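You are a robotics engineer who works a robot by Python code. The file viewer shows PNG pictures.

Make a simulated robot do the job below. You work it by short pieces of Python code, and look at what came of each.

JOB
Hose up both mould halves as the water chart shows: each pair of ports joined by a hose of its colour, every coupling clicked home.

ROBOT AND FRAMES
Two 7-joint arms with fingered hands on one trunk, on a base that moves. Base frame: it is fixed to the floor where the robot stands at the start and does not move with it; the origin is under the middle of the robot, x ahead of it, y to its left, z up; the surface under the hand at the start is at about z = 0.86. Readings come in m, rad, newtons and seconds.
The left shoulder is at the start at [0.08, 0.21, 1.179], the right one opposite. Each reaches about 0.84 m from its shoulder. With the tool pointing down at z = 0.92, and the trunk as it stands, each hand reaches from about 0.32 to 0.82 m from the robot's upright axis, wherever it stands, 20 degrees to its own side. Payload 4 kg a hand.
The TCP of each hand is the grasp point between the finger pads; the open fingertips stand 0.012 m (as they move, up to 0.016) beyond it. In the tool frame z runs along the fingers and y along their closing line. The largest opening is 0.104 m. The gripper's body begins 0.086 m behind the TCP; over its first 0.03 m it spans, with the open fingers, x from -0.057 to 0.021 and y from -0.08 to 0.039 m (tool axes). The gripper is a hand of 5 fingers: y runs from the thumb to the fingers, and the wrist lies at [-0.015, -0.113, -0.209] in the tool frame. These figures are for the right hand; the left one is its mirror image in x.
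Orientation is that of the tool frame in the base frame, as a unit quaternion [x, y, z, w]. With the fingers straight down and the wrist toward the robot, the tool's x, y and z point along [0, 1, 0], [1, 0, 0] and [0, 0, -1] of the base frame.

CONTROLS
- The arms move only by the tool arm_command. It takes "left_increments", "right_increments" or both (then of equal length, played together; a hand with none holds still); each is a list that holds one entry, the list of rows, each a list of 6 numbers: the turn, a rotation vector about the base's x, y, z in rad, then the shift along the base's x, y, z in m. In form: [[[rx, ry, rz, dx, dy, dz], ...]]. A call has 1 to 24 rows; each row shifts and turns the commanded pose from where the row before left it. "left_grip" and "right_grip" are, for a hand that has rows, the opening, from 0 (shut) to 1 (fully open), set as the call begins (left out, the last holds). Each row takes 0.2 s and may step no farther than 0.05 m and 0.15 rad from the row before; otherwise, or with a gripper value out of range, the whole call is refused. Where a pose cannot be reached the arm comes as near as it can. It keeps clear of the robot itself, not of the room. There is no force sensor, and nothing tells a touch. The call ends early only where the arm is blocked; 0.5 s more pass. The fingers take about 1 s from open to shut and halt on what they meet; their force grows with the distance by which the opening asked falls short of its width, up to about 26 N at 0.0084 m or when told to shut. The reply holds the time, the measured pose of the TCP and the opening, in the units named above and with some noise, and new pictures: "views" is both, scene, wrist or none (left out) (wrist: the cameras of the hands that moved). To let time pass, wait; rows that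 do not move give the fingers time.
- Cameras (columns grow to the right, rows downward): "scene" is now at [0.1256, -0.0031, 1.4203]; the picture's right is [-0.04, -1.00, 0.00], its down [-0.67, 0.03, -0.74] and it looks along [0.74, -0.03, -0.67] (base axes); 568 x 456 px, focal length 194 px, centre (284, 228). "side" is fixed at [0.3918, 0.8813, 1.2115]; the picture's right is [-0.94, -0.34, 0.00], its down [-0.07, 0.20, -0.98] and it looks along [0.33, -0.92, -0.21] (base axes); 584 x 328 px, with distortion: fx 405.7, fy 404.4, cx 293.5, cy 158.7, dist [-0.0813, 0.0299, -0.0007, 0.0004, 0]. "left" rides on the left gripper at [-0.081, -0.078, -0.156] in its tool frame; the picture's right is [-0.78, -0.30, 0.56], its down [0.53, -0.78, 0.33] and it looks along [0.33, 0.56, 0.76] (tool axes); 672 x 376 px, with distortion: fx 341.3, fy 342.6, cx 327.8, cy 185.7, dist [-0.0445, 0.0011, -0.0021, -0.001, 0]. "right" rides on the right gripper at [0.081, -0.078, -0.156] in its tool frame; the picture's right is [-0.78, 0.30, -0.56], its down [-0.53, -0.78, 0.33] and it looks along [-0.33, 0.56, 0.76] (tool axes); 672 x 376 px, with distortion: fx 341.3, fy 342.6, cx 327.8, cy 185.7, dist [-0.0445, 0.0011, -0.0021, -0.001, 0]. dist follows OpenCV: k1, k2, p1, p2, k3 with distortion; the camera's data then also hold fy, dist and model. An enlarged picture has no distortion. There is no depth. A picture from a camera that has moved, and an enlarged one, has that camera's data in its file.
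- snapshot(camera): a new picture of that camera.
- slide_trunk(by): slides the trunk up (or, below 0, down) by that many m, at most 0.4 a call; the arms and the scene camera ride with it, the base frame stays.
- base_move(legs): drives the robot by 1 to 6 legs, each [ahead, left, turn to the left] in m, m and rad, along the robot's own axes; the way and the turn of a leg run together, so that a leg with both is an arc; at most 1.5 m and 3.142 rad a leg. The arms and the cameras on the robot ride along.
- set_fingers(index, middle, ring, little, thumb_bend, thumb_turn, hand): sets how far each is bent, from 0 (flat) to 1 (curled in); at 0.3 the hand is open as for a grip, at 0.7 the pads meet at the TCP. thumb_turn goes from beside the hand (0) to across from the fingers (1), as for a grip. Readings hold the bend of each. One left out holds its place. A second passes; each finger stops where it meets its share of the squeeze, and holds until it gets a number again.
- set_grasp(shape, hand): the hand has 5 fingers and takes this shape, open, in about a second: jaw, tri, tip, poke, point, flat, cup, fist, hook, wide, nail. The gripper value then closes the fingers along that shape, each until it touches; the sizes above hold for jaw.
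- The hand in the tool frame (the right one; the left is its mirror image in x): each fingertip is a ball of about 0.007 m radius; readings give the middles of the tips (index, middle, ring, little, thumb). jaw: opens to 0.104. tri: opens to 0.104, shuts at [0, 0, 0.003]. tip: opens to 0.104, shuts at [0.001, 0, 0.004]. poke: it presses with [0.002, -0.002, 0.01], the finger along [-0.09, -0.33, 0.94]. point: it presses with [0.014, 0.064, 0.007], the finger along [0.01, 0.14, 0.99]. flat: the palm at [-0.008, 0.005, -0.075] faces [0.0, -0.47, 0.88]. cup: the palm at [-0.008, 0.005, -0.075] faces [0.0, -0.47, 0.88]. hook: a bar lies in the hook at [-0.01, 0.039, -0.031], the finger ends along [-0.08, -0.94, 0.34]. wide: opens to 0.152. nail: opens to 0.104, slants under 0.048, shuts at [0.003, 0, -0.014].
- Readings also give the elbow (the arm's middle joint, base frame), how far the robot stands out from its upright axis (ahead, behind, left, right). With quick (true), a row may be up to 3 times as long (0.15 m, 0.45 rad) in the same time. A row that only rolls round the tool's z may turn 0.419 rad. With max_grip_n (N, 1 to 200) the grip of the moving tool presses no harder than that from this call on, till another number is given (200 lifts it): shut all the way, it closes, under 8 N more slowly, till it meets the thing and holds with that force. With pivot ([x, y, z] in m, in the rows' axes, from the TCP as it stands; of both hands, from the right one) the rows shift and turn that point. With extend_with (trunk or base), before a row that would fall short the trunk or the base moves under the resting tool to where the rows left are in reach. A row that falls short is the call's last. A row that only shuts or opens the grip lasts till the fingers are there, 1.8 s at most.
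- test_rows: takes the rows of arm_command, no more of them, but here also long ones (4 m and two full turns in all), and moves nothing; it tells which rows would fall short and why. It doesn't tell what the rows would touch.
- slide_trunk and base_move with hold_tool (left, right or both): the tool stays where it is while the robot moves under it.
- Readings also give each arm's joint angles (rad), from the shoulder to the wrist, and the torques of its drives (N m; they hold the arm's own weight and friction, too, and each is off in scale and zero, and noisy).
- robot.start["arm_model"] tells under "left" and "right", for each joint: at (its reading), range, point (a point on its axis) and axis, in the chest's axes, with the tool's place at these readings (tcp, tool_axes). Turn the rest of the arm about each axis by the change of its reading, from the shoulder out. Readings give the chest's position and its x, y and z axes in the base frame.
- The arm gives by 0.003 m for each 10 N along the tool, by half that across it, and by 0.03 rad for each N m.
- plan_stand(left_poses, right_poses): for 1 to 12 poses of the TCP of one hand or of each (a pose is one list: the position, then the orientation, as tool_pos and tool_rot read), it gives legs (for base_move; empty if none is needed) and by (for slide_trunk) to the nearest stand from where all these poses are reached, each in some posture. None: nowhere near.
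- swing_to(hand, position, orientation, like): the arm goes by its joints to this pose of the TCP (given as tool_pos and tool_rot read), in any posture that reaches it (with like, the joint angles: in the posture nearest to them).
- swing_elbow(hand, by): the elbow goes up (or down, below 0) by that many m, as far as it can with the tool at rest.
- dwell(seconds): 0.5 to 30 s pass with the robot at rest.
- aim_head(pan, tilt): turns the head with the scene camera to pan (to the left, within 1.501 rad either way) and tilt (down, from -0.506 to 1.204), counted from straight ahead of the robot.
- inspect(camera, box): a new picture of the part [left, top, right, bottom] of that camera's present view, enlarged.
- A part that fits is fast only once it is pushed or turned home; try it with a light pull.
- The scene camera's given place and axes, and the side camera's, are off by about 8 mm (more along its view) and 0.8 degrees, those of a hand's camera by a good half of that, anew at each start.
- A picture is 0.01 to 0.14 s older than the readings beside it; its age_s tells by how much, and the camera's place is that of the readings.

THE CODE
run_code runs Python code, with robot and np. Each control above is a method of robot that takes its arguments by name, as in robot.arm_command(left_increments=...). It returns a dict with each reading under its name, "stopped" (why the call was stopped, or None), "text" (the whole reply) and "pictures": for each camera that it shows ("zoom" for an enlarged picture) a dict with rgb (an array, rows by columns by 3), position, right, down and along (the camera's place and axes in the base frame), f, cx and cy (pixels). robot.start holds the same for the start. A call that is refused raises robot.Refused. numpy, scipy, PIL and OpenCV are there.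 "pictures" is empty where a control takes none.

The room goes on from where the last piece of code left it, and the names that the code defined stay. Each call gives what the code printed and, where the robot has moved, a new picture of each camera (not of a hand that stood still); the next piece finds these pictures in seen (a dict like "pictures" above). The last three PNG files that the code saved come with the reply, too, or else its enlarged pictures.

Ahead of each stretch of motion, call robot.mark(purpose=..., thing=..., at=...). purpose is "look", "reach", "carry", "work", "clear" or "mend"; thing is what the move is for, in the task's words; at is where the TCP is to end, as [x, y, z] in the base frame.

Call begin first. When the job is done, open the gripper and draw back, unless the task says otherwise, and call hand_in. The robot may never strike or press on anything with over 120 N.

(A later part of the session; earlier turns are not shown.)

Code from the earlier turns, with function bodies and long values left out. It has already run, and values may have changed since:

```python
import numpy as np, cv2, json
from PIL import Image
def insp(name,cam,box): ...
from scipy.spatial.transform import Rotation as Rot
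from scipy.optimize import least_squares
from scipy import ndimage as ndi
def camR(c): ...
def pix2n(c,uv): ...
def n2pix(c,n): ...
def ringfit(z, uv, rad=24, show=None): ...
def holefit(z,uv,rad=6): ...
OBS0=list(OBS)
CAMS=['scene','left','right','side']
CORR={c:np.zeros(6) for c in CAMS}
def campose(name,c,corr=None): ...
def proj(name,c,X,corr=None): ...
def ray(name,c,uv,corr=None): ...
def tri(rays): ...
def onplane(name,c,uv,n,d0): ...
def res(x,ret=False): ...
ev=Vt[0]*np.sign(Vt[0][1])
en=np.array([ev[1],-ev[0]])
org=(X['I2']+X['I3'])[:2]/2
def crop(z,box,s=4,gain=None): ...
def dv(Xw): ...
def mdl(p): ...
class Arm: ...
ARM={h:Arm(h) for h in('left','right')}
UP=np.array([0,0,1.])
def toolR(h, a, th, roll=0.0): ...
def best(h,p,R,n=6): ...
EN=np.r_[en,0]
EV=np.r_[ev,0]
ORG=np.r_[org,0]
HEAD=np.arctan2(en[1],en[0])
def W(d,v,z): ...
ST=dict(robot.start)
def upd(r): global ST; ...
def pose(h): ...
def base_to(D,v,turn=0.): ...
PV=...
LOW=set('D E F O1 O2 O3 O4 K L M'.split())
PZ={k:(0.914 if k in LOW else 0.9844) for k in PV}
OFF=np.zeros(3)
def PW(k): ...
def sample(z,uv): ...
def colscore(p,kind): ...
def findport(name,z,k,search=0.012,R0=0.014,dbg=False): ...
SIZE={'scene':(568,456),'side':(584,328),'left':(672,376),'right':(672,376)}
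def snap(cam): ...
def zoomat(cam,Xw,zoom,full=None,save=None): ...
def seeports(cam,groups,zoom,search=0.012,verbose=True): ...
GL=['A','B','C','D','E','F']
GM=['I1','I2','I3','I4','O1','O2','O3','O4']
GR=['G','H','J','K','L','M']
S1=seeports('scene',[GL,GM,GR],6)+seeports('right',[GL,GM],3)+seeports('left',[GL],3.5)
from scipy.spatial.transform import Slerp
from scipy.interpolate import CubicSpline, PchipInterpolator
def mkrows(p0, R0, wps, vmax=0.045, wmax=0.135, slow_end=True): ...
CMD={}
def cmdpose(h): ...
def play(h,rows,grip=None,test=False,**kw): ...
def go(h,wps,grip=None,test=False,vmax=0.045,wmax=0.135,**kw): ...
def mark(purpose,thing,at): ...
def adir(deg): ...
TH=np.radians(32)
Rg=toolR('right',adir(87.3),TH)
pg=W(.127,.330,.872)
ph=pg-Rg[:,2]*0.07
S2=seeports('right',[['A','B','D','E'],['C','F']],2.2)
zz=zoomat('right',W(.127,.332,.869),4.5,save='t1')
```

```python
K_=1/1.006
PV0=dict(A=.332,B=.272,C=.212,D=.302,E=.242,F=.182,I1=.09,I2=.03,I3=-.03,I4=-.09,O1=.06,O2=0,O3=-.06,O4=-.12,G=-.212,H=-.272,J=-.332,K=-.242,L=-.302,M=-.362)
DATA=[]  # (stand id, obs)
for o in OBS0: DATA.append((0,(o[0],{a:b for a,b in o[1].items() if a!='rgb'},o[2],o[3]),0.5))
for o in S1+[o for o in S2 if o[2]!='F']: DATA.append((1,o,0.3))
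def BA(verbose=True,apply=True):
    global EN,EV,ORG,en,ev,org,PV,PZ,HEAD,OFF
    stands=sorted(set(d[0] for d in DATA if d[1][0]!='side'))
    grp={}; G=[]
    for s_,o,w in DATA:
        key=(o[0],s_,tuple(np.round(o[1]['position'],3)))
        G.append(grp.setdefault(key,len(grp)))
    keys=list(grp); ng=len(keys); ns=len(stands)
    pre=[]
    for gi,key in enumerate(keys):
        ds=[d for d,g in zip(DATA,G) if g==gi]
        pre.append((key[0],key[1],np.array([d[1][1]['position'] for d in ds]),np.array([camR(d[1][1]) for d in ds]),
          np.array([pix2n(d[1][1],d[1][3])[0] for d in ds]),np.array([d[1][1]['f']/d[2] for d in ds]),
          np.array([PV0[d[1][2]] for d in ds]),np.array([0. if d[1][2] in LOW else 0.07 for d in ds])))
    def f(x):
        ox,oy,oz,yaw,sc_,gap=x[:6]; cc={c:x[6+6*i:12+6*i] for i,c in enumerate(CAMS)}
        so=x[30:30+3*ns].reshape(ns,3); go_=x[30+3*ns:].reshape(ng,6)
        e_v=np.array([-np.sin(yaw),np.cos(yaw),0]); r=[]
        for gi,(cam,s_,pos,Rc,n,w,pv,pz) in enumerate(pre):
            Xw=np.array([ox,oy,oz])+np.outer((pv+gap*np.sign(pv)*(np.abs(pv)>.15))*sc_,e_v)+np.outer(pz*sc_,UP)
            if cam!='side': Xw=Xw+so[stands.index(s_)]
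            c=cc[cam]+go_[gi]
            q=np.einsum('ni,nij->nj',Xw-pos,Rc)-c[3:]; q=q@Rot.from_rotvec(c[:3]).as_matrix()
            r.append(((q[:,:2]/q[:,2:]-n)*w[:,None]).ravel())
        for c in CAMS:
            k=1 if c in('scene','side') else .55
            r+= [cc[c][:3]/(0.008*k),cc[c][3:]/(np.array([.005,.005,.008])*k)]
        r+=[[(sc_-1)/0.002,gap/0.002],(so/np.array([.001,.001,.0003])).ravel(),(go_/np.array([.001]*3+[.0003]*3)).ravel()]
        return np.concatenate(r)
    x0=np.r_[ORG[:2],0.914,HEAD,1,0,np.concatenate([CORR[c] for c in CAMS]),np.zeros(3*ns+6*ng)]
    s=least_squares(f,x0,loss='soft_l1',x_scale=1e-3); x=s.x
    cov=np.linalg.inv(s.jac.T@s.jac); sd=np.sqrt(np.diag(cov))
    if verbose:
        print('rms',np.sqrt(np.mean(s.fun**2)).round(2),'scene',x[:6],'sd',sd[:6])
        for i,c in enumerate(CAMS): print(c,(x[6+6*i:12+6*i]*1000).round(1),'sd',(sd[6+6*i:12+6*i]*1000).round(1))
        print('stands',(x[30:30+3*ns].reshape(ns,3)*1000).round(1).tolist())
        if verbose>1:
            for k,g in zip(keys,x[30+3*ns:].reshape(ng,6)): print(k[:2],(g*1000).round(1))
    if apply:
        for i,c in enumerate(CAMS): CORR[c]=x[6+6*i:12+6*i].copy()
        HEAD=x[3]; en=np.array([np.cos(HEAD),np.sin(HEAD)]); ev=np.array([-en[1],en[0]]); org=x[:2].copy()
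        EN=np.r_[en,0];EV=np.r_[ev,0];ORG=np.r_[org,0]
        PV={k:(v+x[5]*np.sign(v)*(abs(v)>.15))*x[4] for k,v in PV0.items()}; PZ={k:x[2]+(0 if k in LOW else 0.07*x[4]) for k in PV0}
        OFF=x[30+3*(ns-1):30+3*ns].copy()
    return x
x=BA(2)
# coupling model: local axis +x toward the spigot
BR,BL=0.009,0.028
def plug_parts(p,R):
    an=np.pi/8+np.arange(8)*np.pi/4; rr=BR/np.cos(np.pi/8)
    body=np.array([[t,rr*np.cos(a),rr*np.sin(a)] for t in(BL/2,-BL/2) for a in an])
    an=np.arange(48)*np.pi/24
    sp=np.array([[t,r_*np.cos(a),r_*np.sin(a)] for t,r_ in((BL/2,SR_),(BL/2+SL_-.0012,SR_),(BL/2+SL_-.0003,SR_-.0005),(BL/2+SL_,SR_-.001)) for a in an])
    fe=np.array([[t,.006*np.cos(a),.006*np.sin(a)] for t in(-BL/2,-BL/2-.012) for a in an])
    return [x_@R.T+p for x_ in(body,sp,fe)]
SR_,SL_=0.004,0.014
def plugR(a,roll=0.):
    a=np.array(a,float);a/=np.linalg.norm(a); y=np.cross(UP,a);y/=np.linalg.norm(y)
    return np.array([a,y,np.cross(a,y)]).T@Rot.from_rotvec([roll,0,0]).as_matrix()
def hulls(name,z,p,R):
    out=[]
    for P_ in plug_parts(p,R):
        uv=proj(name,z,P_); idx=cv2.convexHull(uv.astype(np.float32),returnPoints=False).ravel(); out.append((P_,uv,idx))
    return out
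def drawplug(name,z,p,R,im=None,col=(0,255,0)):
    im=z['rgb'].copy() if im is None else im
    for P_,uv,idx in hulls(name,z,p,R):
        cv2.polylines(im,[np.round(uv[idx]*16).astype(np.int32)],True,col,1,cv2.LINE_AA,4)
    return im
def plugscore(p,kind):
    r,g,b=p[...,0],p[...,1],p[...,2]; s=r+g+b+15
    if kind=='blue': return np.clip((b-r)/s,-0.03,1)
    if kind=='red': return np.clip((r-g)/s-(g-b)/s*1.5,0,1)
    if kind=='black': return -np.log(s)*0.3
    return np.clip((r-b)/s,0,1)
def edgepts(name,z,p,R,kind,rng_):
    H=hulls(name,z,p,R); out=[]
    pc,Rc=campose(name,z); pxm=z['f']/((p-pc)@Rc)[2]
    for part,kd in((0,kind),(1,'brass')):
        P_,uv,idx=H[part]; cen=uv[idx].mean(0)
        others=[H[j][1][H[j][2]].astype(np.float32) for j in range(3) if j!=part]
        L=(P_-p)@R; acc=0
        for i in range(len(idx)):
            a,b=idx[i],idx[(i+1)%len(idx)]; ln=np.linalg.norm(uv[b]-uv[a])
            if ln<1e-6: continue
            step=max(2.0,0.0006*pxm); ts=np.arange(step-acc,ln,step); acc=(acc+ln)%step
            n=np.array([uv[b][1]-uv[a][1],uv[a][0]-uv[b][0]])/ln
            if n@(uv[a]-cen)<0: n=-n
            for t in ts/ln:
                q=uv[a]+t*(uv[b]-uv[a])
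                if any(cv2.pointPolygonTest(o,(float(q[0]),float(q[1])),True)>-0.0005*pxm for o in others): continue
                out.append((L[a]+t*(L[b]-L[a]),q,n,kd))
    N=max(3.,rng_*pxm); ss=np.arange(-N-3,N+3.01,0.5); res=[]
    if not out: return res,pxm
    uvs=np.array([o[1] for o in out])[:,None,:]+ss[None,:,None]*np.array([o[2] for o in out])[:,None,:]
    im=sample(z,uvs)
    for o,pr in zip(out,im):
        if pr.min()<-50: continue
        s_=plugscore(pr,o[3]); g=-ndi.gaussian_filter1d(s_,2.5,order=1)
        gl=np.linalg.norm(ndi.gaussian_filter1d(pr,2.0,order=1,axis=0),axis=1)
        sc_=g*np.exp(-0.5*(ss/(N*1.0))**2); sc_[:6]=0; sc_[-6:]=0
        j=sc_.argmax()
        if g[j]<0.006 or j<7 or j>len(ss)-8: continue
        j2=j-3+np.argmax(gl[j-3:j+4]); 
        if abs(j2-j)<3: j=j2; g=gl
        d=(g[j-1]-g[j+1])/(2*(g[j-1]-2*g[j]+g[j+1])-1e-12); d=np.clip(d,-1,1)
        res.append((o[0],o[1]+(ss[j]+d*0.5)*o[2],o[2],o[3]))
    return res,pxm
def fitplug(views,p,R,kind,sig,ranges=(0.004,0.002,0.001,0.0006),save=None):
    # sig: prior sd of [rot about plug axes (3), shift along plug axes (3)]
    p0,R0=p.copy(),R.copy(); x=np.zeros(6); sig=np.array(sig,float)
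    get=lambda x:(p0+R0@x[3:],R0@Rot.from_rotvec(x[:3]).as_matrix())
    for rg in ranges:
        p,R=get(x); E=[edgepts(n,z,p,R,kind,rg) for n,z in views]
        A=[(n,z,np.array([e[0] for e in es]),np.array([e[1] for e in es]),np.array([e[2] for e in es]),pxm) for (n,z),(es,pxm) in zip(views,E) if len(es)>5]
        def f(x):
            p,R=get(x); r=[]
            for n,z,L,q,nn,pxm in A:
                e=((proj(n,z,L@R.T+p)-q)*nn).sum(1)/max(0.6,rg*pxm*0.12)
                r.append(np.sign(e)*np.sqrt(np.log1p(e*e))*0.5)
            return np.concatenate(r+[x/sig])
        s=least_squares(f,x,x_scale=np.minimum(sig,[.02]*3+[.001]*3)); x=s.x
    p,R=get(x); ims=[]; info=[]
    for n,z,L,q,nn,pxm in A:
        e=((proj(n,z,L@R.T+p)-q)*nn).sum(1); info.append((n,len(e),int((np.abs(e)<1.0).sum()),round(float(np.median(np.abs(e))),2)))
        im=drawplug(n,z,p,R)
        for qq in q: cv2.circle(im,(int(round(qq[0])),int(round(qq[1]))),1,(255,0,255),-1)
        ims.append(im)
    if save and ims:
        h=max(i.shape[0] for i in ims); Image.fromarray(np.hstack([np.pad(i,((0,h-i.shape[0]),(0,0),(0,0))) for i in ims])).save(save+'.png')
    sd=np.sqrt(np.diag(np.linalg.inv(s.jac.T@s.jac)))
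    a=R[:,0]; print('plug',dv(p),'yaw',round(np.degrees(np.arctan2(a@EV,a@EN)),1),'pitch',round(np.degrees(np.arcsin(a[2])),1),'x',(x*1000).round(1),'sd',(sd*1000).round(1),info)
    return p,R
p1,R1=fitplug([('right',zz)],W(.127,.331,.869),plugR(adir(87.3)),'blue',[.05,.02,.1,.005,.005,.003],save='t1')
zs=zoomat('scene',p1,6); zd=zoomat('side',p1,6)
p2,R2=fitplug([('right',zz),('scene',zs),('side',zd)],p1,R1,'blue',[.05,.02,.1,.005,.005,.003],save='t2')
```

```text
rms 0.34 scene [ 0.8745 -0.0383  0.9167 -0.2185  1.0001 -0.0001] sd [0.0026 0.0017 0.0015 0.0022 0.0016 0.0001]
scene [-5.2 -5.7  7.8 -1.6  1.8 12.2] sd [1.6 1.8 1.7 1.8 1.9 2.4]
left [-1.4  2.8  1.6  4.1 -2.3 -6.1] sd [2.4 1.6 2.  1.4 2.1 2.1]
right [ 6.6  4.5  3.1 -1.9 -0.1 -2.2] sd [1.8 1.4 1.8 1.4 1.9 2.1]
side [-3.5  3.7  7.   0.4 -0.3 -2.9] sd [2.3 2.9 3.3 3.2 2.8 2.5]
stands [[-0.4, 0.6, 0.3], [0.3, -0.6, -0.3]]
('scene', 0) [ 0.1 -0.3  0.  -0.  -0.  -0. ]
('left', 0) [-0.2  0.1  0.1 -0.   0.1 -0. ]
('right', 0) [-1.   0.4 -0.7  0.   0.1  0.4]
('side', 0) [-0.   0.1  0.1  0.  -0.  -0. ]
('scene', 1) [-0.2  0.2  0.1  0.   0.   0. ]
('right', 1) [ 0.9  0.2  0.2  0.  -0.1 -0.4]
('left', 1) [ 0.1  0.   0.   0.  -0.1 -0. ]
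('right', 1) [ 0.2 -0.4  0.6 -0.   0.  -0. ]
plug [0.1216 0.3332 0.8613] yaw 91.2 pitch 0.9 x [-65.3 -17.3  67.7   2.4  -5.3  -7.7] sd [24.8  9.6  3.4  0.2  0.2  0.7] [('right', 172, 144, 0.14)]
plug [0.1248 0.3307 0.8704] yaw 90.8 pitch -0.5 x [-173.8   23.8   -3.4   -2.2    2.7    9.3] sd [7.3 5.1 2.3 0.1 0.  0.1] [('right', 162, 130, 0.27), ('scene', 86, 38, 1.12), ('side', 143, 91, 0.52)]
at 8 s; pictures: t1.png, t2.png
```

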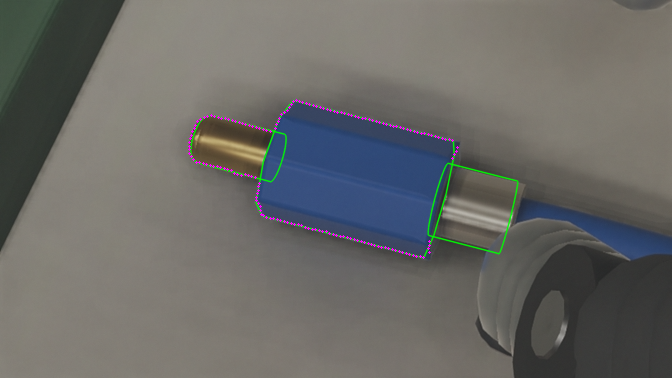

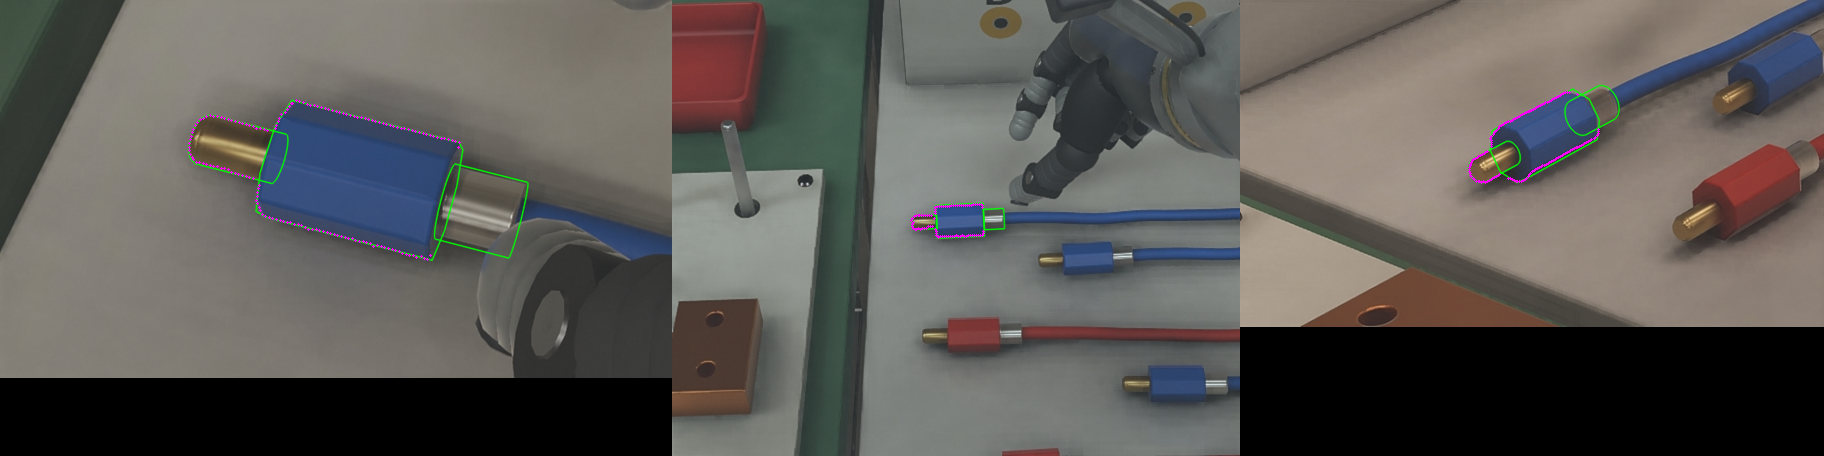

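```python
def plug_local(BR,BL,SR,SL):
    an=np.pi/8+np.arange(8)*np.pi/4; rr=BR/np.cos(np.pi/8)
views=[('right',zz),('scene',zs),('side',zd)]
p,R=p2.copy(),plugR(adir(91))
for it in range(5):
    E=[edgepts(n,z,p,R,'blue',0.001 if it<3 else 0.0006) for n,z in views]
    def f(x):
        pp=p+x[:3]; RR=Rot.from_rotvec([0,0,x[3]]).as_matrix()@R; r=[]
        for vi,((n,z),(es,pxm)) in enumerate(zip(views,E)):
            L=np.array([e[0] for e in es]); q=np.array([e[1] for e in es]); nn=np.array([e[2] for e in es]); br=np.array([e[3]=='brass' for e in es])
            L=L.copy()
            L[~br,1:]*=(BR+x[4])/BR; L[~br,0]*=(BL+x[5])/BL
            L[br,1:]*=(SR_+x[6])/SR_; L[br,0]+=x[5]/2+x[7]
            r.append(((proj(n,z,L@RR.T+pp)+x[8+2*vi:10+2*vi]*pxm-q)*nn).sum(1)/0.4)
        return np.concatenate(r+[x[8:]/0.0002])
    s=least_squares(f,np.zeros(14),loss='cauchy',x_scale=1e-4); x=s.x
    p=p+x[:3]; R=Rot.from_rotvec([0,0,x[3]]).as_matrix()@R; BR+=x[4];BL+=x[5];SR_+=x[6];SL_+=x[7]
    print(dv(p),BR,BL,SR_,SL_,x[8:]*1000)
Image.fromarray(cv2.resize(drawplug('right',zz,p,R)[60:300,160:560],None,fx=3,fy=3,interpolation=cv2.INTER_CUBIC)).save('t1.png')
```

```text
[0.1247 0.331  0.8701] 0.008618335985909862 0.02787205418054749 0.003822707959873304 0.013958181767153247 [ 0.0263 -0.019  -0.2353 -0.018   0.1155 -0.0114]
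[0.1247 0.331  0.8702] 0.008607744202389701 0.02783915469766674 0.003821715164771557 0.013958125341955785 [ 0.0386 -0.0471 -0.2446 -0.016   0.0839  0.0057]
[0.1248 0.331  0.8702] 0.008604815328358696 0.027832195998823882 0.0038153657548093208 0.013962464874035222 [ 0.0664 -0.0632 -0.25   -0.0112  0.0653  0.0396]
[0.1248 0.331  0.8703] 0.008608260084361106 0.027816307495764 0.003819766540443369 0.013964673213705408 [ 0.0754 -0.069  -0.2602 -0.0122  0.0545  0.058 ]
[0.1248 0.331  0.8702] 0.008608942850862177 0.02782231953947325 0.003821468874049649 0.013957930663319906 [ 0.0636 -0.0607 -0.2522 -0.0141  0.0594  0.0424]
at 8 s; pictures: t1.png
```

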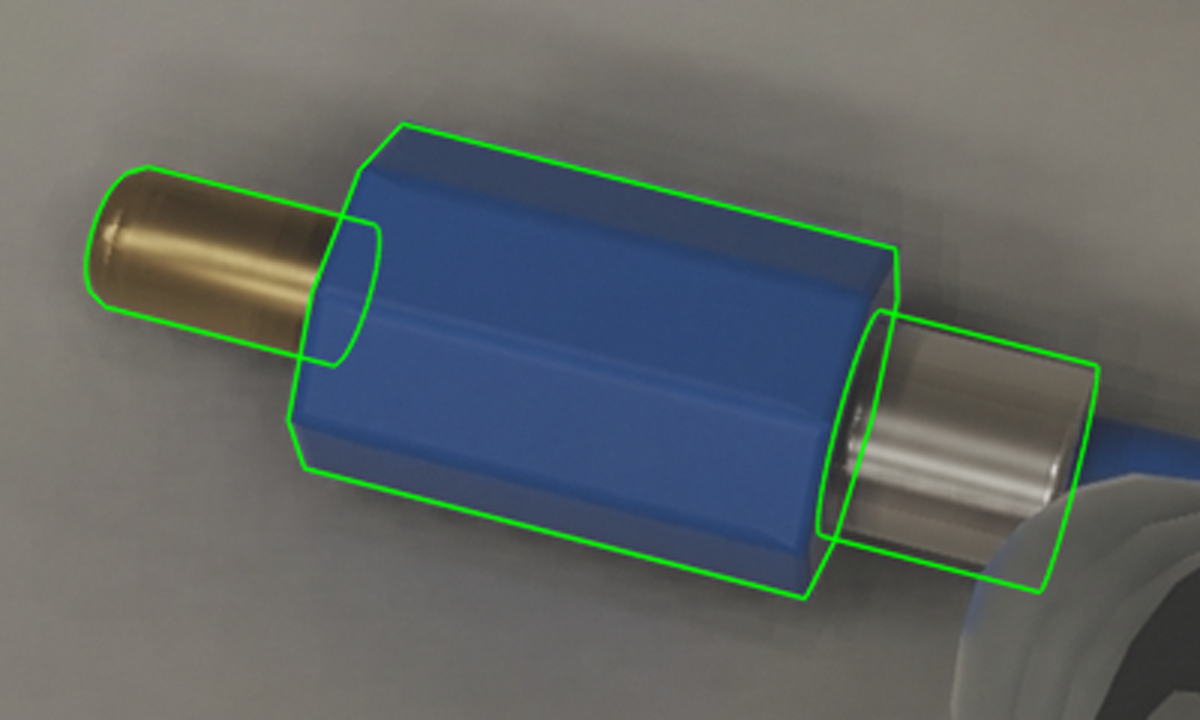

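```python
def tips(h):
    p,R=pose(h); return np.array(ST[h+'_fingertips'])@R.T+p
def drawtips(name,z,h,im=None,which=(0,4)):
    im=z['rgb'].copy() if im is None else im
    pc,Rc=campose(name,z)
    for i in which:
        t=tips(h)[i]; d=t-pc; d/=np.linalg.norm(d); e1=np.cross(d,[0,0,1.]);e1/=np.linalg.norm(e1);e2=np.cross(d,e1)
        an=np.linspace(0,2*np.pi,40); uv=proj(name,z,t+0.007*(np.outer(np.cos(an),e1)+np.outer(np.sin(an),e2)))
        cv2.polylines(im,[np.round(uv*16).astype(np.int32)],True,(255,255,0),1,cv2.LINE_AA,4)
    return im
pt=pose('right')[0]
ims=[]
for cam,zo in(('right',2.8),('scene',6),('side',6)):
    z=zoomat(cam,pt,zo); im=drawtips(cam,z,'right'); ims.append(np.pad(im,((0,456-im.shape[0]),(0,0),(0,0))))
Image.fromarray(np.hstack(ims)).save('t1.png')
pplug,Rplug=p.copy(),R.copy()
```

```text
at 8 s; pictures: t1.png
```

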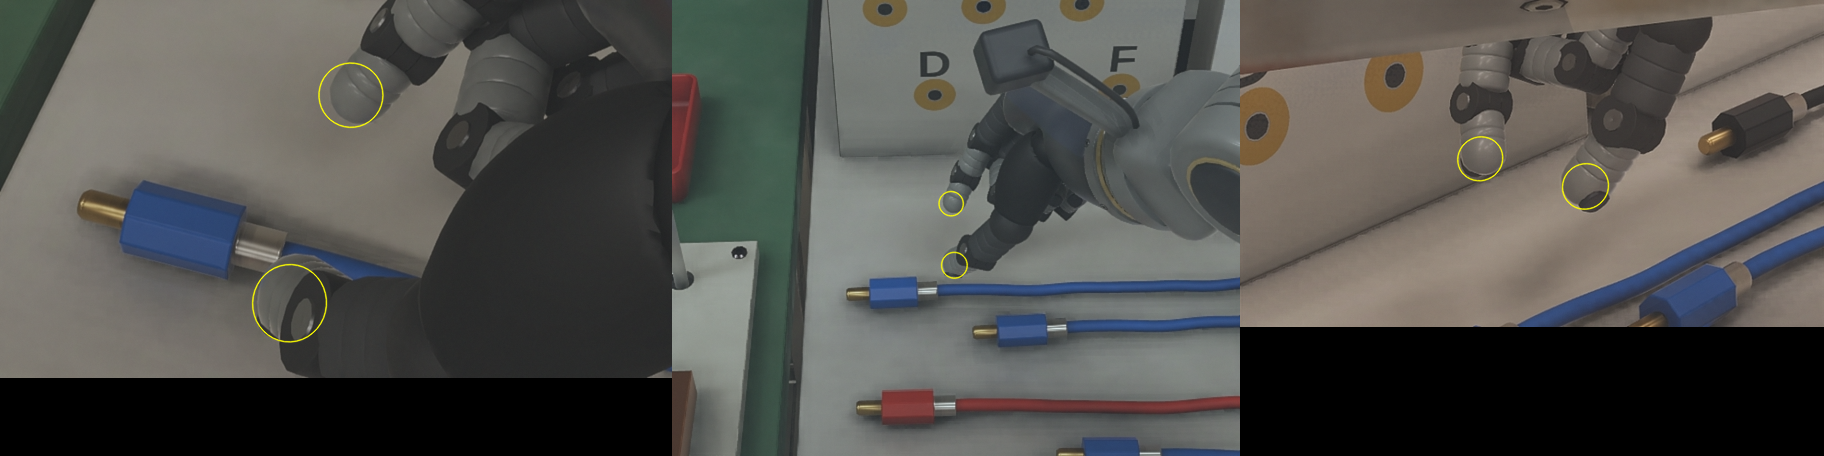

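```python
PC={'right':np.array([0.0005,-0.0005,0.0037]),'left':np.array([-0.0005,-0.0005,0.0037])}
def grasppose(h,pp,Rp,th=TH,back=0.003,dz=0.0003):
    a=Rp[:,0].copy(); Rg=toolR(h,a,th)
    return pp-a*back+UP*dz-Rg@PC[h],Rg
pg,Rg=grasppose('right',pplug,Rplug)
CMD.pop('right',None)
mark('reach','left coupling of the far blue hose',pg)
r=go('right',[(pg+UP*0.02-Rg[:,2]*0.005,Rg),(pg,Rg)],vmax=0.025)
print([dv(t) for t in tips('right')[[0,4]]])
ims=[]
for cam,zo in(('right',3),('scene',6),('side',6)):
    z=zoomat(cam,pplug,zo); im=drawtips(cam,z,'right'); im=drawplug(cam,z,pplug,Rplug,im); ims.append(np.pad(im,((0,456-im.shape[0]),(0,0),(0,0))))
Image.fromarray(np.hstack(ims)).save('t1.png')
```

```text
right 4 rows; t 9.1 dvz [0.1246 0.3222 0.8754] err mm [-0.4 -3.4  2. ] rot mrad [ 1. -1.  3.] w 0.0318 q [0.565, 0.958, -1.381, 1.48, 0.752, -0.862, 1.059]
[array([0.1014, 0.3258, 0.8722]), array([0.1488, 0.3233, 0.8729])]
at 9 s; pictures: scene, right, side, t1.png
```

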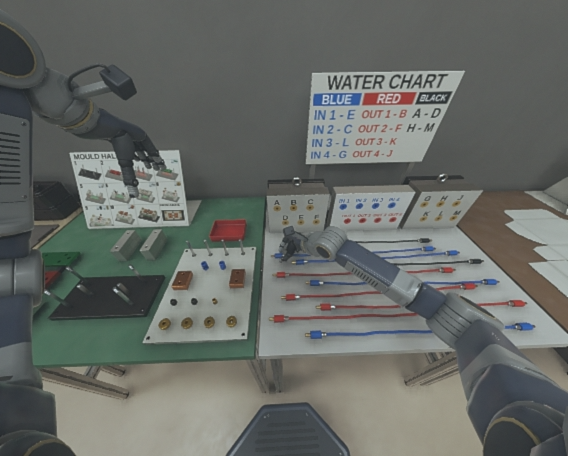

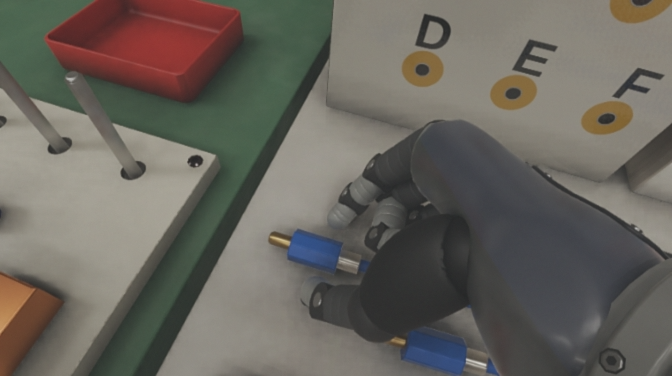

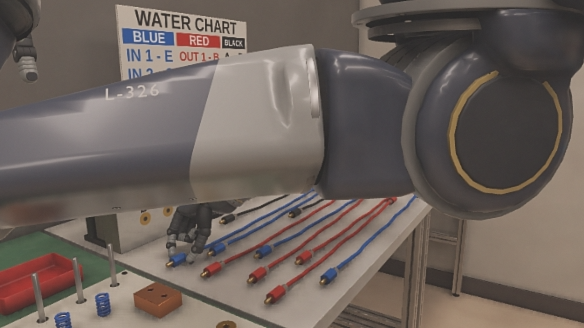

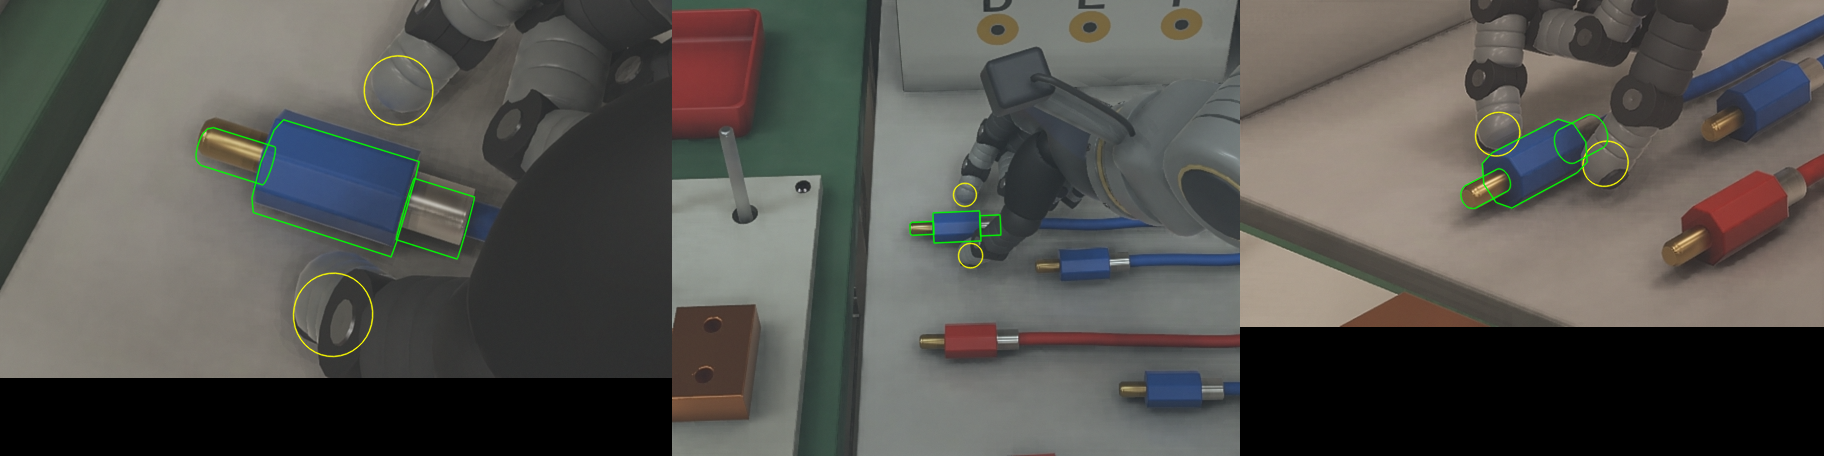

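```python
r=robot.snapshot(camera='right'); print(r.keys()); print(r['text'])
c=r['pictures']['right']; print({a:b for a,b in c.items() if a!='rgb'})
s0=robot.start
CT={}
for h in('left','right'):
    p,R=np.array(s0[h+'_tool_pos']),Rot.from_quat(s0[h+'_tool_rot']).as_matrix(); c0=s0['pictures'][h]
    CT[h]=(R.T@(c0['position']-p),R.T@camR(c0)); print(CT[h])
def posefromcam(h,c):
    R=camR(c)@CT[h][1].T; return c['position']-R@CT[h][0],R
for k in range(4):
    c=snap('right'); p,R=posefromcam('right',c); print(dv(p),c['age_s'],Rot.from_matrix(R@Rg.T).as_rotvec())
print(dv(pg),dv(pose('right')[0]))
print(dv(posefromcam('right',zz)[0]),dv(ph))
```

```text
dict_keys(['stopped', 'text', 'taken', 'pictures'])
taken
{'position': array([0.7465, 0.3064, 1.0513]), 'right': array([ 0.1006, -0.9931,  0.0602]), 'down': array([-0.8168, -0.117 , -0.5651]), 'along': array([ 0.5682,  0.0077, -0.8228]), 'f': 341.3, 'cx': 327.8, 'cy': 185.7, 'fy': 342.6, 'dist': array([-0.0445,  0.0011, -0.0021, -0.001 ,  0.    ]), 'model': 'radial', 'age_s': 0.027}
(array([-0.0814, -0.0768, -0.1553]), array([[-0.7772,  0.5327,  0.3349],
       [-0.2949, -0.7786,  0.554 ],
       [ 0.5559,  0.3318,  0.7622]]))
(array([ 0.0816, -0.0771, -0.1557]), array([[-0.7764, -0.5346, -0.3338],
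       [ 0.2954, -0.7765,  0.5566],
       [-0.5567,  0.3335,  0.7608]]))
[0.1231 0.3235 0.8759] 0.027 [0.0004 0.0014 0.0027]
[0.1231 0.3235 0.8759] 0.027 [0.0004 0.0014 0.0027]
[0.1231 0.3235 0.8759] 0.027 [0.0004 0.0014 0.0027]
[0.1231 0.3235 0.8759] 0.027 [0.0004 0.0014 0.0027]
[0.1242 0.3256 0.8734] [0.1246 0.3222 0.8754]
[0.1279 0.294  0.9272] [0.1268 0.2929 0.9314]
at 9 s; pictures: none, as the robot has not moved
```

```python
d_=0.0028*EV-0.0022*UP
r=upd(robot.arm_command(right_increments=[[[0,0,0,*d_]]]))
print(dv(pose('right')[0]),ST['time_s'],ST['chest position'],ST['chest axes'],ST['robot x, y, heading'],ST['right_joint angles'])
for k in range(2):
    c=snap('right'); p,R=posefromcam('right',c); print(dv(p),c['age_s'])
def fkworld(h):
    p,R=ARM[h].fk(np.array(ST[h+'_joint angles'])); C=np.array(ST['chest axes']).T
    return C@p+ST['chest position'],C@R
print(dv(fkworld('right')[0]))
z=zoomat('right',pplug,3); im=drawtips('right',z,'right'); im=drawplug('right',z,pplug,Rplug,im); Image.fromarray(im).save('t1.png')
```

```text
[0.1241 0.3246 0.8737] 9.5 [0.2602, 0.4286, 1.1787] [[0.9777, -0.21, -0.003], [0.21, 0.9777, -0.0005], [0.003, -0.0001, 1.0]] [0.2569, 0.4286, -0.21] [0.559, 0.955, -1.381, 1.475, 0.745, -0.859, 1.065]
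[0.1247 0.3246 0.8734] 0.042
[0.1247 0.3246 0.8734] 0.042
[0.1266 0.3251 0.8745]
at 10 s; pictures: scene, side, t1.png
```

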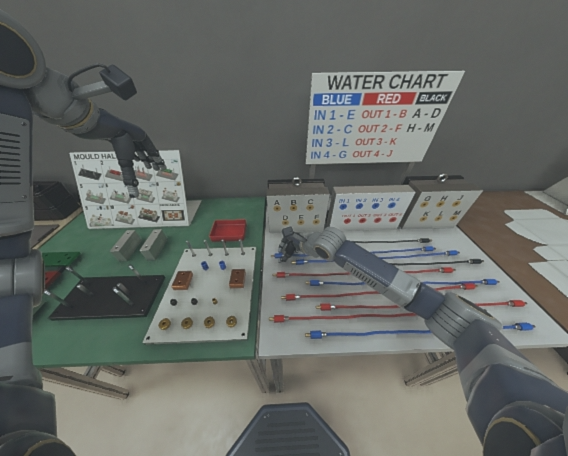

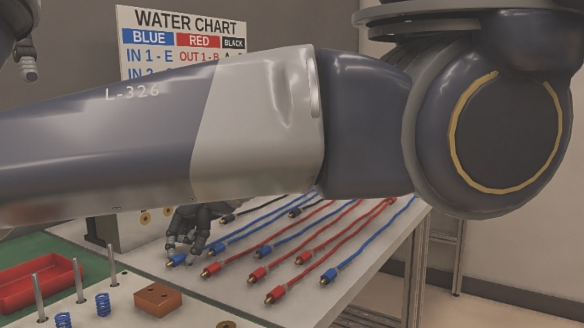

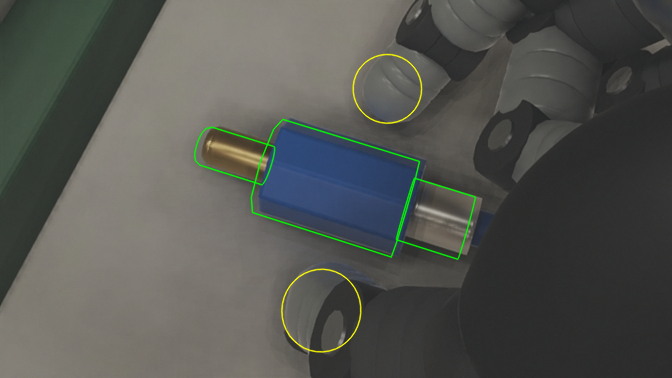

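```python
Mx=np.diag([-1,1,1.])
Rr=(CT['right'][1]+Mx@CT['left'][1]@Mx)/2; U,_,Vt=np.linalg.svd(Rr); Rr=U@Vt
CT={'right':(np.array([0.0812,-0.0777,-0.1558]),Rr),'left':(np.array([-0.0812,-0.0777,-0.1558]),Mx@Rr@Mx)}
def intool(h,z,p,R):
    pt,Rt=posefromcam(h,z); return Rt.T@(p-pt),Rt.T@R
def toworld(h,z,pl,Rl):
    pt,Rt=posefromcam(h,z); return pt+Rt@pl,Rt@Rl
def descr(h,pl,Rl):
    # coupling in the pinch: pinch point in coupling axes, lean and skew
    a=Rl[:,0]; sg=1 if h=='right' else -1
    print('  in hand: pinch at (along,side,up) mm',(Rl.T@(PC[h]-pl)*1000).round(1),'lean',round(np.degrees(np.arctan2(a[2],a[0]*sg)),1),'skew',round(np.degrees(np.arcsin(a[1])),1),'roll',round(np.degrees(np.arcsin(Rl[1,2])),1))
z=zoomat('right',pplug,4.5)
p,R=fitplug([('right',z)],pplug,Rplug,'blue',[.01,.01,.05,.003,.003,.003],save='t1')
pl,Rl=intool('right',z,p,R); descr('right',pl,Rl)
CMD['right']=(pg,Rg)
mark('reach','left coupling of the far blue hose',pg)
r=play('right',[[0]*6],grip=0.0)
print(ST['right_fingertips'],ST['right_bend'])
z=zoomat('right',pplug,4.5)
p,R=fitplug([('right',z)],*toworld('right',z,pl,Rl),'blue',[.1,.05,.05,.002,.002,.002],save='t2')
pl,Rl=intool('right',z,p,R); descr('right',pl,Rl)
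```

```text
plug [0.1239 0.3299 0.8697] yaw 91.0 pitch -0.0 x [ 0.3  0.4  1.6 -1.1 -0.9 -0.6] sd [9.8 5.7 2.9 0.1 0.1 0.3] [('right', 171, 156, 0.23)]
  in hand: pinch at (along,side,up) mm [-2.5  0.6  1.2] lean 32.1 skew 0.2 roll -0.0
right 1 rows; t 11.0 dvz [0.1239 0.3241 0.8737] err mm [ 0.3 -1.5  0.3] rot mrad [ 1. -1.  3.] w 0.0107 q [0.559, 0.955, -1.379, 1.475, 0.745, -0.859, 1.065]
[[0.0012, 0.011, 0.0039], [-0.0094, -0.0026, -0.0509], [-0.0249, -0.007, -0.0601], [-0.0361, -0.0068, -0.0659], [0.0, -0.0152, 0.0027]] [0.66, 0.96, 0.98, 0.99, 0.64, 1.0]
plug [0.1249 0.3297 0.8702] yaw 92.2 pitch 0.2 x [-18.6  -5.1  22.    0.2   1.2   0.5] sd [52.3  7.9  4.1  0.1  0.2  0.4] [('right', 129, 109, 0.31)]
  in hand: pinch at (along,side,up) mm [-2.7 -0.5  0.7] lean 31.8 skew -1.1 roll -1.1
at 11 s; pictures: scene, right, side, t1.png, t2.png
```

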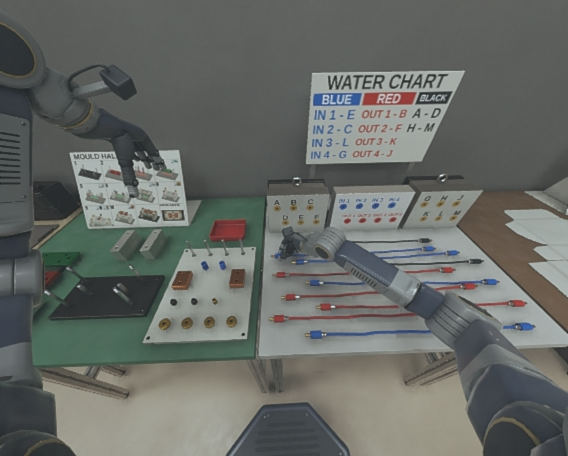

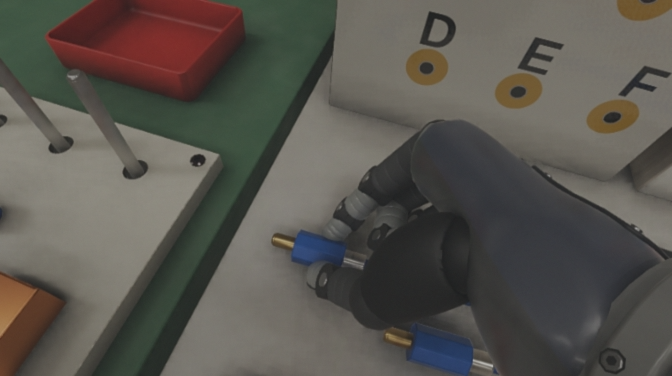

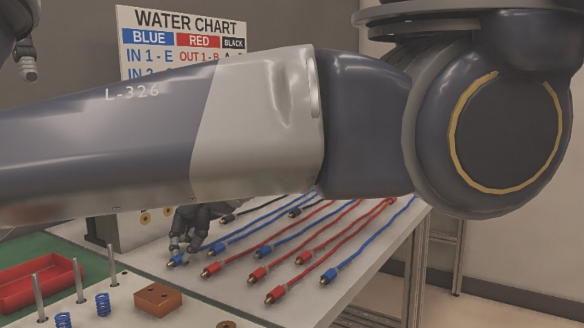

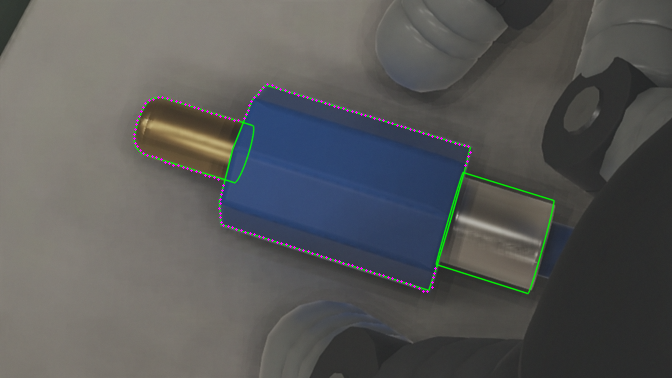

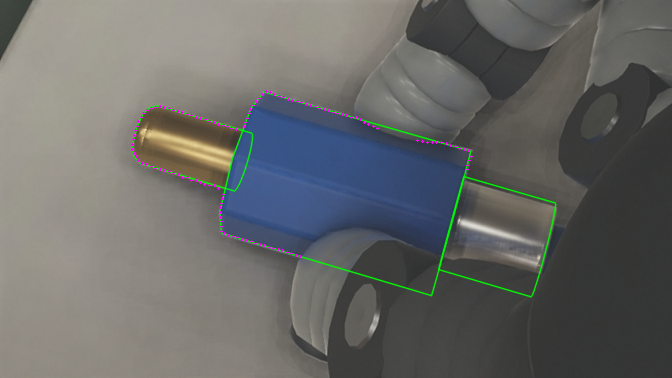

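```python
def minrot(a,b):
    a=a/np.linalg.norm(a); b=b/np.linalg.norm(b); v=np.cross(a,b); n=np.linalg.norm(v)
    return np.eye(3) if n<1e-9 else Rot.from_rotvec(v/n*np.arctan2(n,a@b)).as_matrix()
TIPX=BL/2+SL_
def holdpose(h,pl,Rl,tip,a,roll=0.):
    Rt=toolR(h,a,TH,roll); Rt=minrot(Rt@Rl[:,0],np.array(a))@Rt
    return tip-Rt@(pl+Rl[:,0]*TIPX),Rt
HOLD={'right':(pl,Rl)}
roll=np.radians(8)
pe,Re=holdpose('right',pl,Rl,PW('E')-EN*0.03,EN,roll)
p0,R0=cmdpose('right')
w1=(p0+UP*0.035-EV*0.003,toolR('right',adir(84),TH))
w2=(W(.105,.275,.94),toolR('right',adir(35),TH,roll/2))
mark('carry','blue hose, left coupling to port E',pe)
go('right',[w1,w2,(pe,Re)],test=True)
r=go('right',[w1,w2,(pe,Re)],vmax=0.03,wmax=0.12)
c=snap('right')
z=zoomat('right',toworld('right',c,pl,Rl)[0],4.5,c)
p,R=fitplug([('right',z)],*toworld('right',z,pl,Rl),'blue',[.1,.1,.05,.001,.001,.001],save='t1')
pl2,Rl2=intool('right',z,p,R); descr('right',pl2,Rl2)
```

```text
13 every row is in reach
right fingertips at the last pose, as now bent (base frame): [[0.866, 0.199, 0.916], [0.832, 0.216, 0.959], [0.815, 0.224, 0.959], [0.803, 0.227, 0.958], [0.871, 0.225, 0.92]]
right 15 rows; t 14.5 dvz [0.0609 0.2403 0.9215] err mm [1.6 0.3 1.7] rot mrad [-1. -3. -1.] w 0.01 q [-0.005, 1.089, -0.991, 1.08, 0.124, -1.85, 2.498]
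plug [0.0548 0.2409 0.9193] yaw 1.3 pitch 1.3 x [  4.4 -15.2  24.8  -0.1   0.3   0.9] sd [54.1  8.1  4.2  0.1  0.2  0.4] [('right', 122, 114, 0.25)]
  in hand: pinch at (along,side,up) mm [-2.6 -0.8 -0.2] lean 31.0 skew -2.5 roll -0.8
at 15 s; pictures: scene, right, side, t1.png
```

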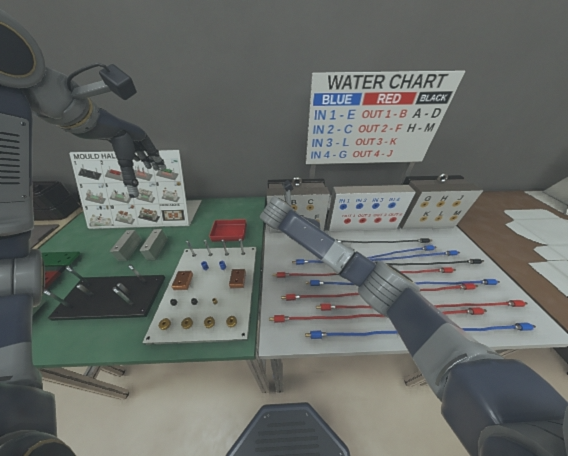

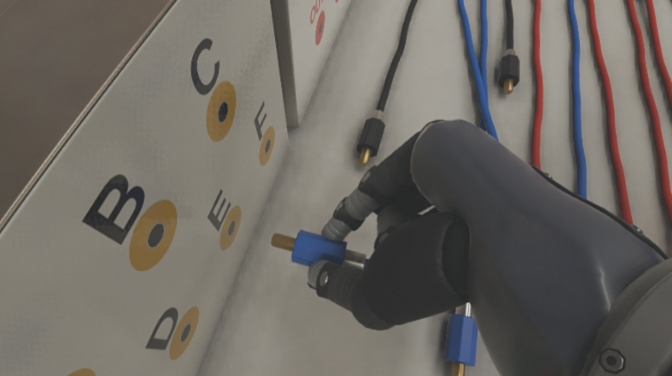

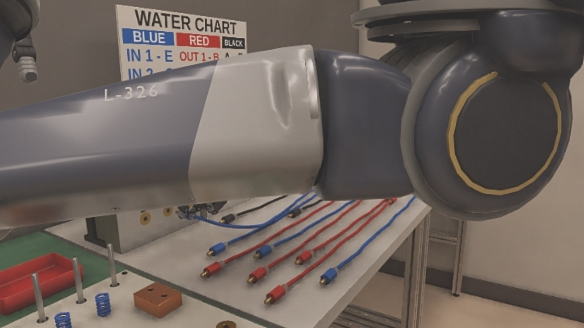

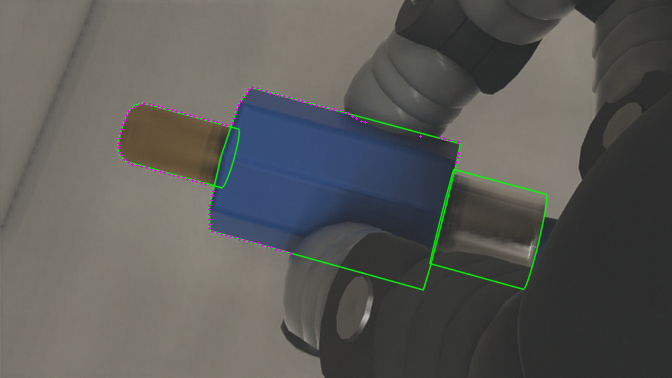

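```python
def localfit(obs,verbose=True):
    # shift and small turn of the port pattern as this one hand picture sees it
    Xs=np.array([PW(o[2]) for o in obs]); c0=Xs.mean(0)
    def f(x):
        Xn=(Xs-c0)@Rot.from_rotvec(x[3:]).as_matrix().T+c0+x[:3]
        return np.r_[np.concatenate([(proj(o[0],o[1],X_)[0]-o[3])/0.35 for o,X_ in zip(obs,Xn)]),x[:3]/0.003,x[3:]/0.003]
    s=least_squares(f,np.zeros(6),loss='soft_l1',x_scale=1e-3); x=s.x
    cov=np.linalg.inv(s.jac.T@s.jac); T=np.array([EN,EV,UP])
    if verbose: print('ports',[o[2] for o in obs],'shift mm',(T@x[:3]*1000).round(2),'sd',(np.sqrt(np.diag(T@cov[:3,:3]@T.T))*1000).round(2),'rot',(x[3:]*1000).round(1),'res',np.abs(s.fun[:-6]).max().round(1))
    return lambda k:Rot.from_rotvec(x[3:]).apply(PW(k)-c0)+c0+x[:3]
S3=seeports('right',[['B'],['C','F'],['D','E'],['O1']],2.4,search=0.008)
F=localfit(S3)
T_=np.array([EN,EV,UP]); tip=p+R[:,0]*TIPX
print('tip - port (fwd,left,up) mm',(T_@(tip-F('E'))*1000).round(2))
zd=zoomat('side',(tip+PW('E'))/2,6)
fe=findport('side',zd,'E'); print(fe)
im=drawplug('side',zd,p-(F('E')-PW('E')),R); Image.fromarray(cv2.resize(im,None,fx=2,fy=2,interpolation=cv2.INTER_CUBIC)).save('t2.png')
```

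```text
right B [-0.36 -1.03] 13.77 69 0.05
right C [-1.27 -0.99] 13.7 72 0.04
right F [-1.5  -1.68] 13.64 72 0.06
right D [ 0.04 -1.93] 13.67 53 0.04
right E [-0.78 -1.72] 13.71 63 0.05
right O1 [-2.99 -1.39] 13.5 72 0.08
ports ['B', 'C', 'F', 'D', 'E', 'O1'] shift mm [-0.97 -0.05  0.84] sd [0.06 0.05 0.11] rot [-1.  -1.2  0.4] res 0.6
tip - port (fwd,left,up) mm [-26.45   0.11   2.62]
{'uv': array([271.2306, 162.0979]), 'off': array([-0.0003, -0.0008]), 'R': np.float64(0.013353083174964), 'n': 53, 'rms': np.float64(0.658710905502556), 'cc': np.float32(0.78174)}
at 15 s; pictures: t2.png
```

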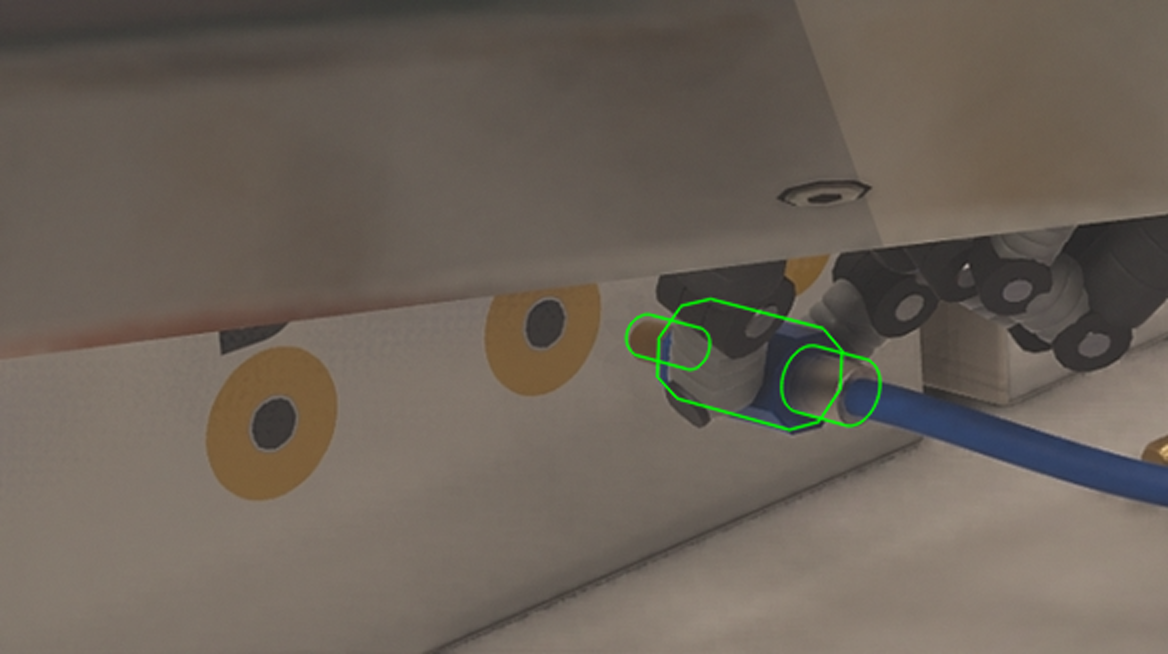

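```python
STAND=1
for o in S3: DATA.append((STAND,o,0.35))
def relmove(h,z,p,R,target_tip,a=None,n=None,vmax=0.02,extra=[],**kw):
    # rows that take the held coupling's tip to target_tip and its axis to a, from what picture z shows
    a=EN if a is None else a
    pt,Rt=posefromcam(h,z); tip=p+R[:,0]*TIPX; dR=minrot(R[:,0],a)
    p1=target_tip+dR@(pt-tip); R1=dR@Rt
    return mkrows(pt,Rt,[(p1,R1)],vmax,0.1)
def measure(h,kind,port,groups,zoom=2.4,save='t1',sig=[.1,.05,.05,.001,.001,.001],add=False,verbose=False,ranges=(0.004,0.002,0.001,0.0006)):
    c=snap(h); pl,Rl=HOLD[h]
    z=zoomat(h,toworld(h,c,pl,Rl)[0]+0.007*toworld(h,c,pl,Rl)[1][:,0],4.0,c)
    p,R=fitplug([(h,z)],*toworld(h,z,pl,Rl),kind,sig,ranges,save=save)
    HOLD[h]=intool(h,z,p,R); descr(h,*HOLD[h])
    obs=seeports(h,groups,zoom,search=0.008,verbose=verbose); F=localfit(obs)
    if add:
        for o in obs: DATA.append((STAND,o,0.35))
    tip=p+R[:,0]*TIPX; print('  tip - port (fwd,left,up) mm',(np.array([EN,EV,UP])@(tip-F(port))*1000).round(2))
    return z,p,R,F(port)
HOLD['right']=(pl2,Rl2)
rows=relmove('right',z,p,R,F('E')-EN*0.004,vmax=0.012); print(rows)
mark('work','blue coupling into port E',cmdpose('right')[0]+EN*0.04)
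r=play('right',rows)
z,p,R,pe=measure('right','blue','E',[['B'],['C','F'],['D','E']],verbose=True)
zd=zoomat('side',PW('E'),6); im=drawplug('side',zd,p-(pe-PW('E')),R); Image.fromarray(cv2.resize(im,None,fx=2,fy=2,interpolation=cv2.INTER_CUBIC)).save('t2.png')
```

```text
[[ 0.0024  0.0107 -0.0118  0.011  -0.0021 -0.0009]
 [ 0.0024  0.0107 -0.0118  0.011  -0.0021 -0.0009]]
right 2 rows; t 15.5 dvz [0.0396 0.2414 0.9192] err mm [0.4 0.8 1.3] rot mrad [-2. -1. -1.] w 0.01 q [-0.066, 1.148, -0.958, 0.911, 0.143, -1.791, 2.475]
plug [0.0327 0.2446 0.9156] yaw 0.6 pitch 0.1 x [-4.  -3.4  5.1 -0.   0.  -0. ] sd [58.6  8.7  4.4  0.1  0.2  0.4] [('right', 123, 118, 0.36)]
  in hand: pinch at (along,side,up) mm [-2.6 -0.8 -0.2] lean 30.8 skew -2.8 roll -1.0
right B [ 0.99 -4.2 ] 13.84 65 0.09
right C [-0.51 -3.91] 13.79 72 0.05
right F [-0.64 -4.94] 13.64 72 0.07
right D [ 1.56 -5.81] 13.72 47 0.06
right E [ 0.31 -5.34] 13.84 60 0.09
ports ['B', 'C', 'F', 'D', 'E'] shift mm [-0.97  1.51 -1.19] sd [0.07 0.07 0.23] rot [-1.2 -1.   1.3] res 1.4
  tip - port (fwd,left,up) mm [-4.4   1.91  0.44]
at 16 s; pictures: scene, right, side, t1.png, t2.png
```

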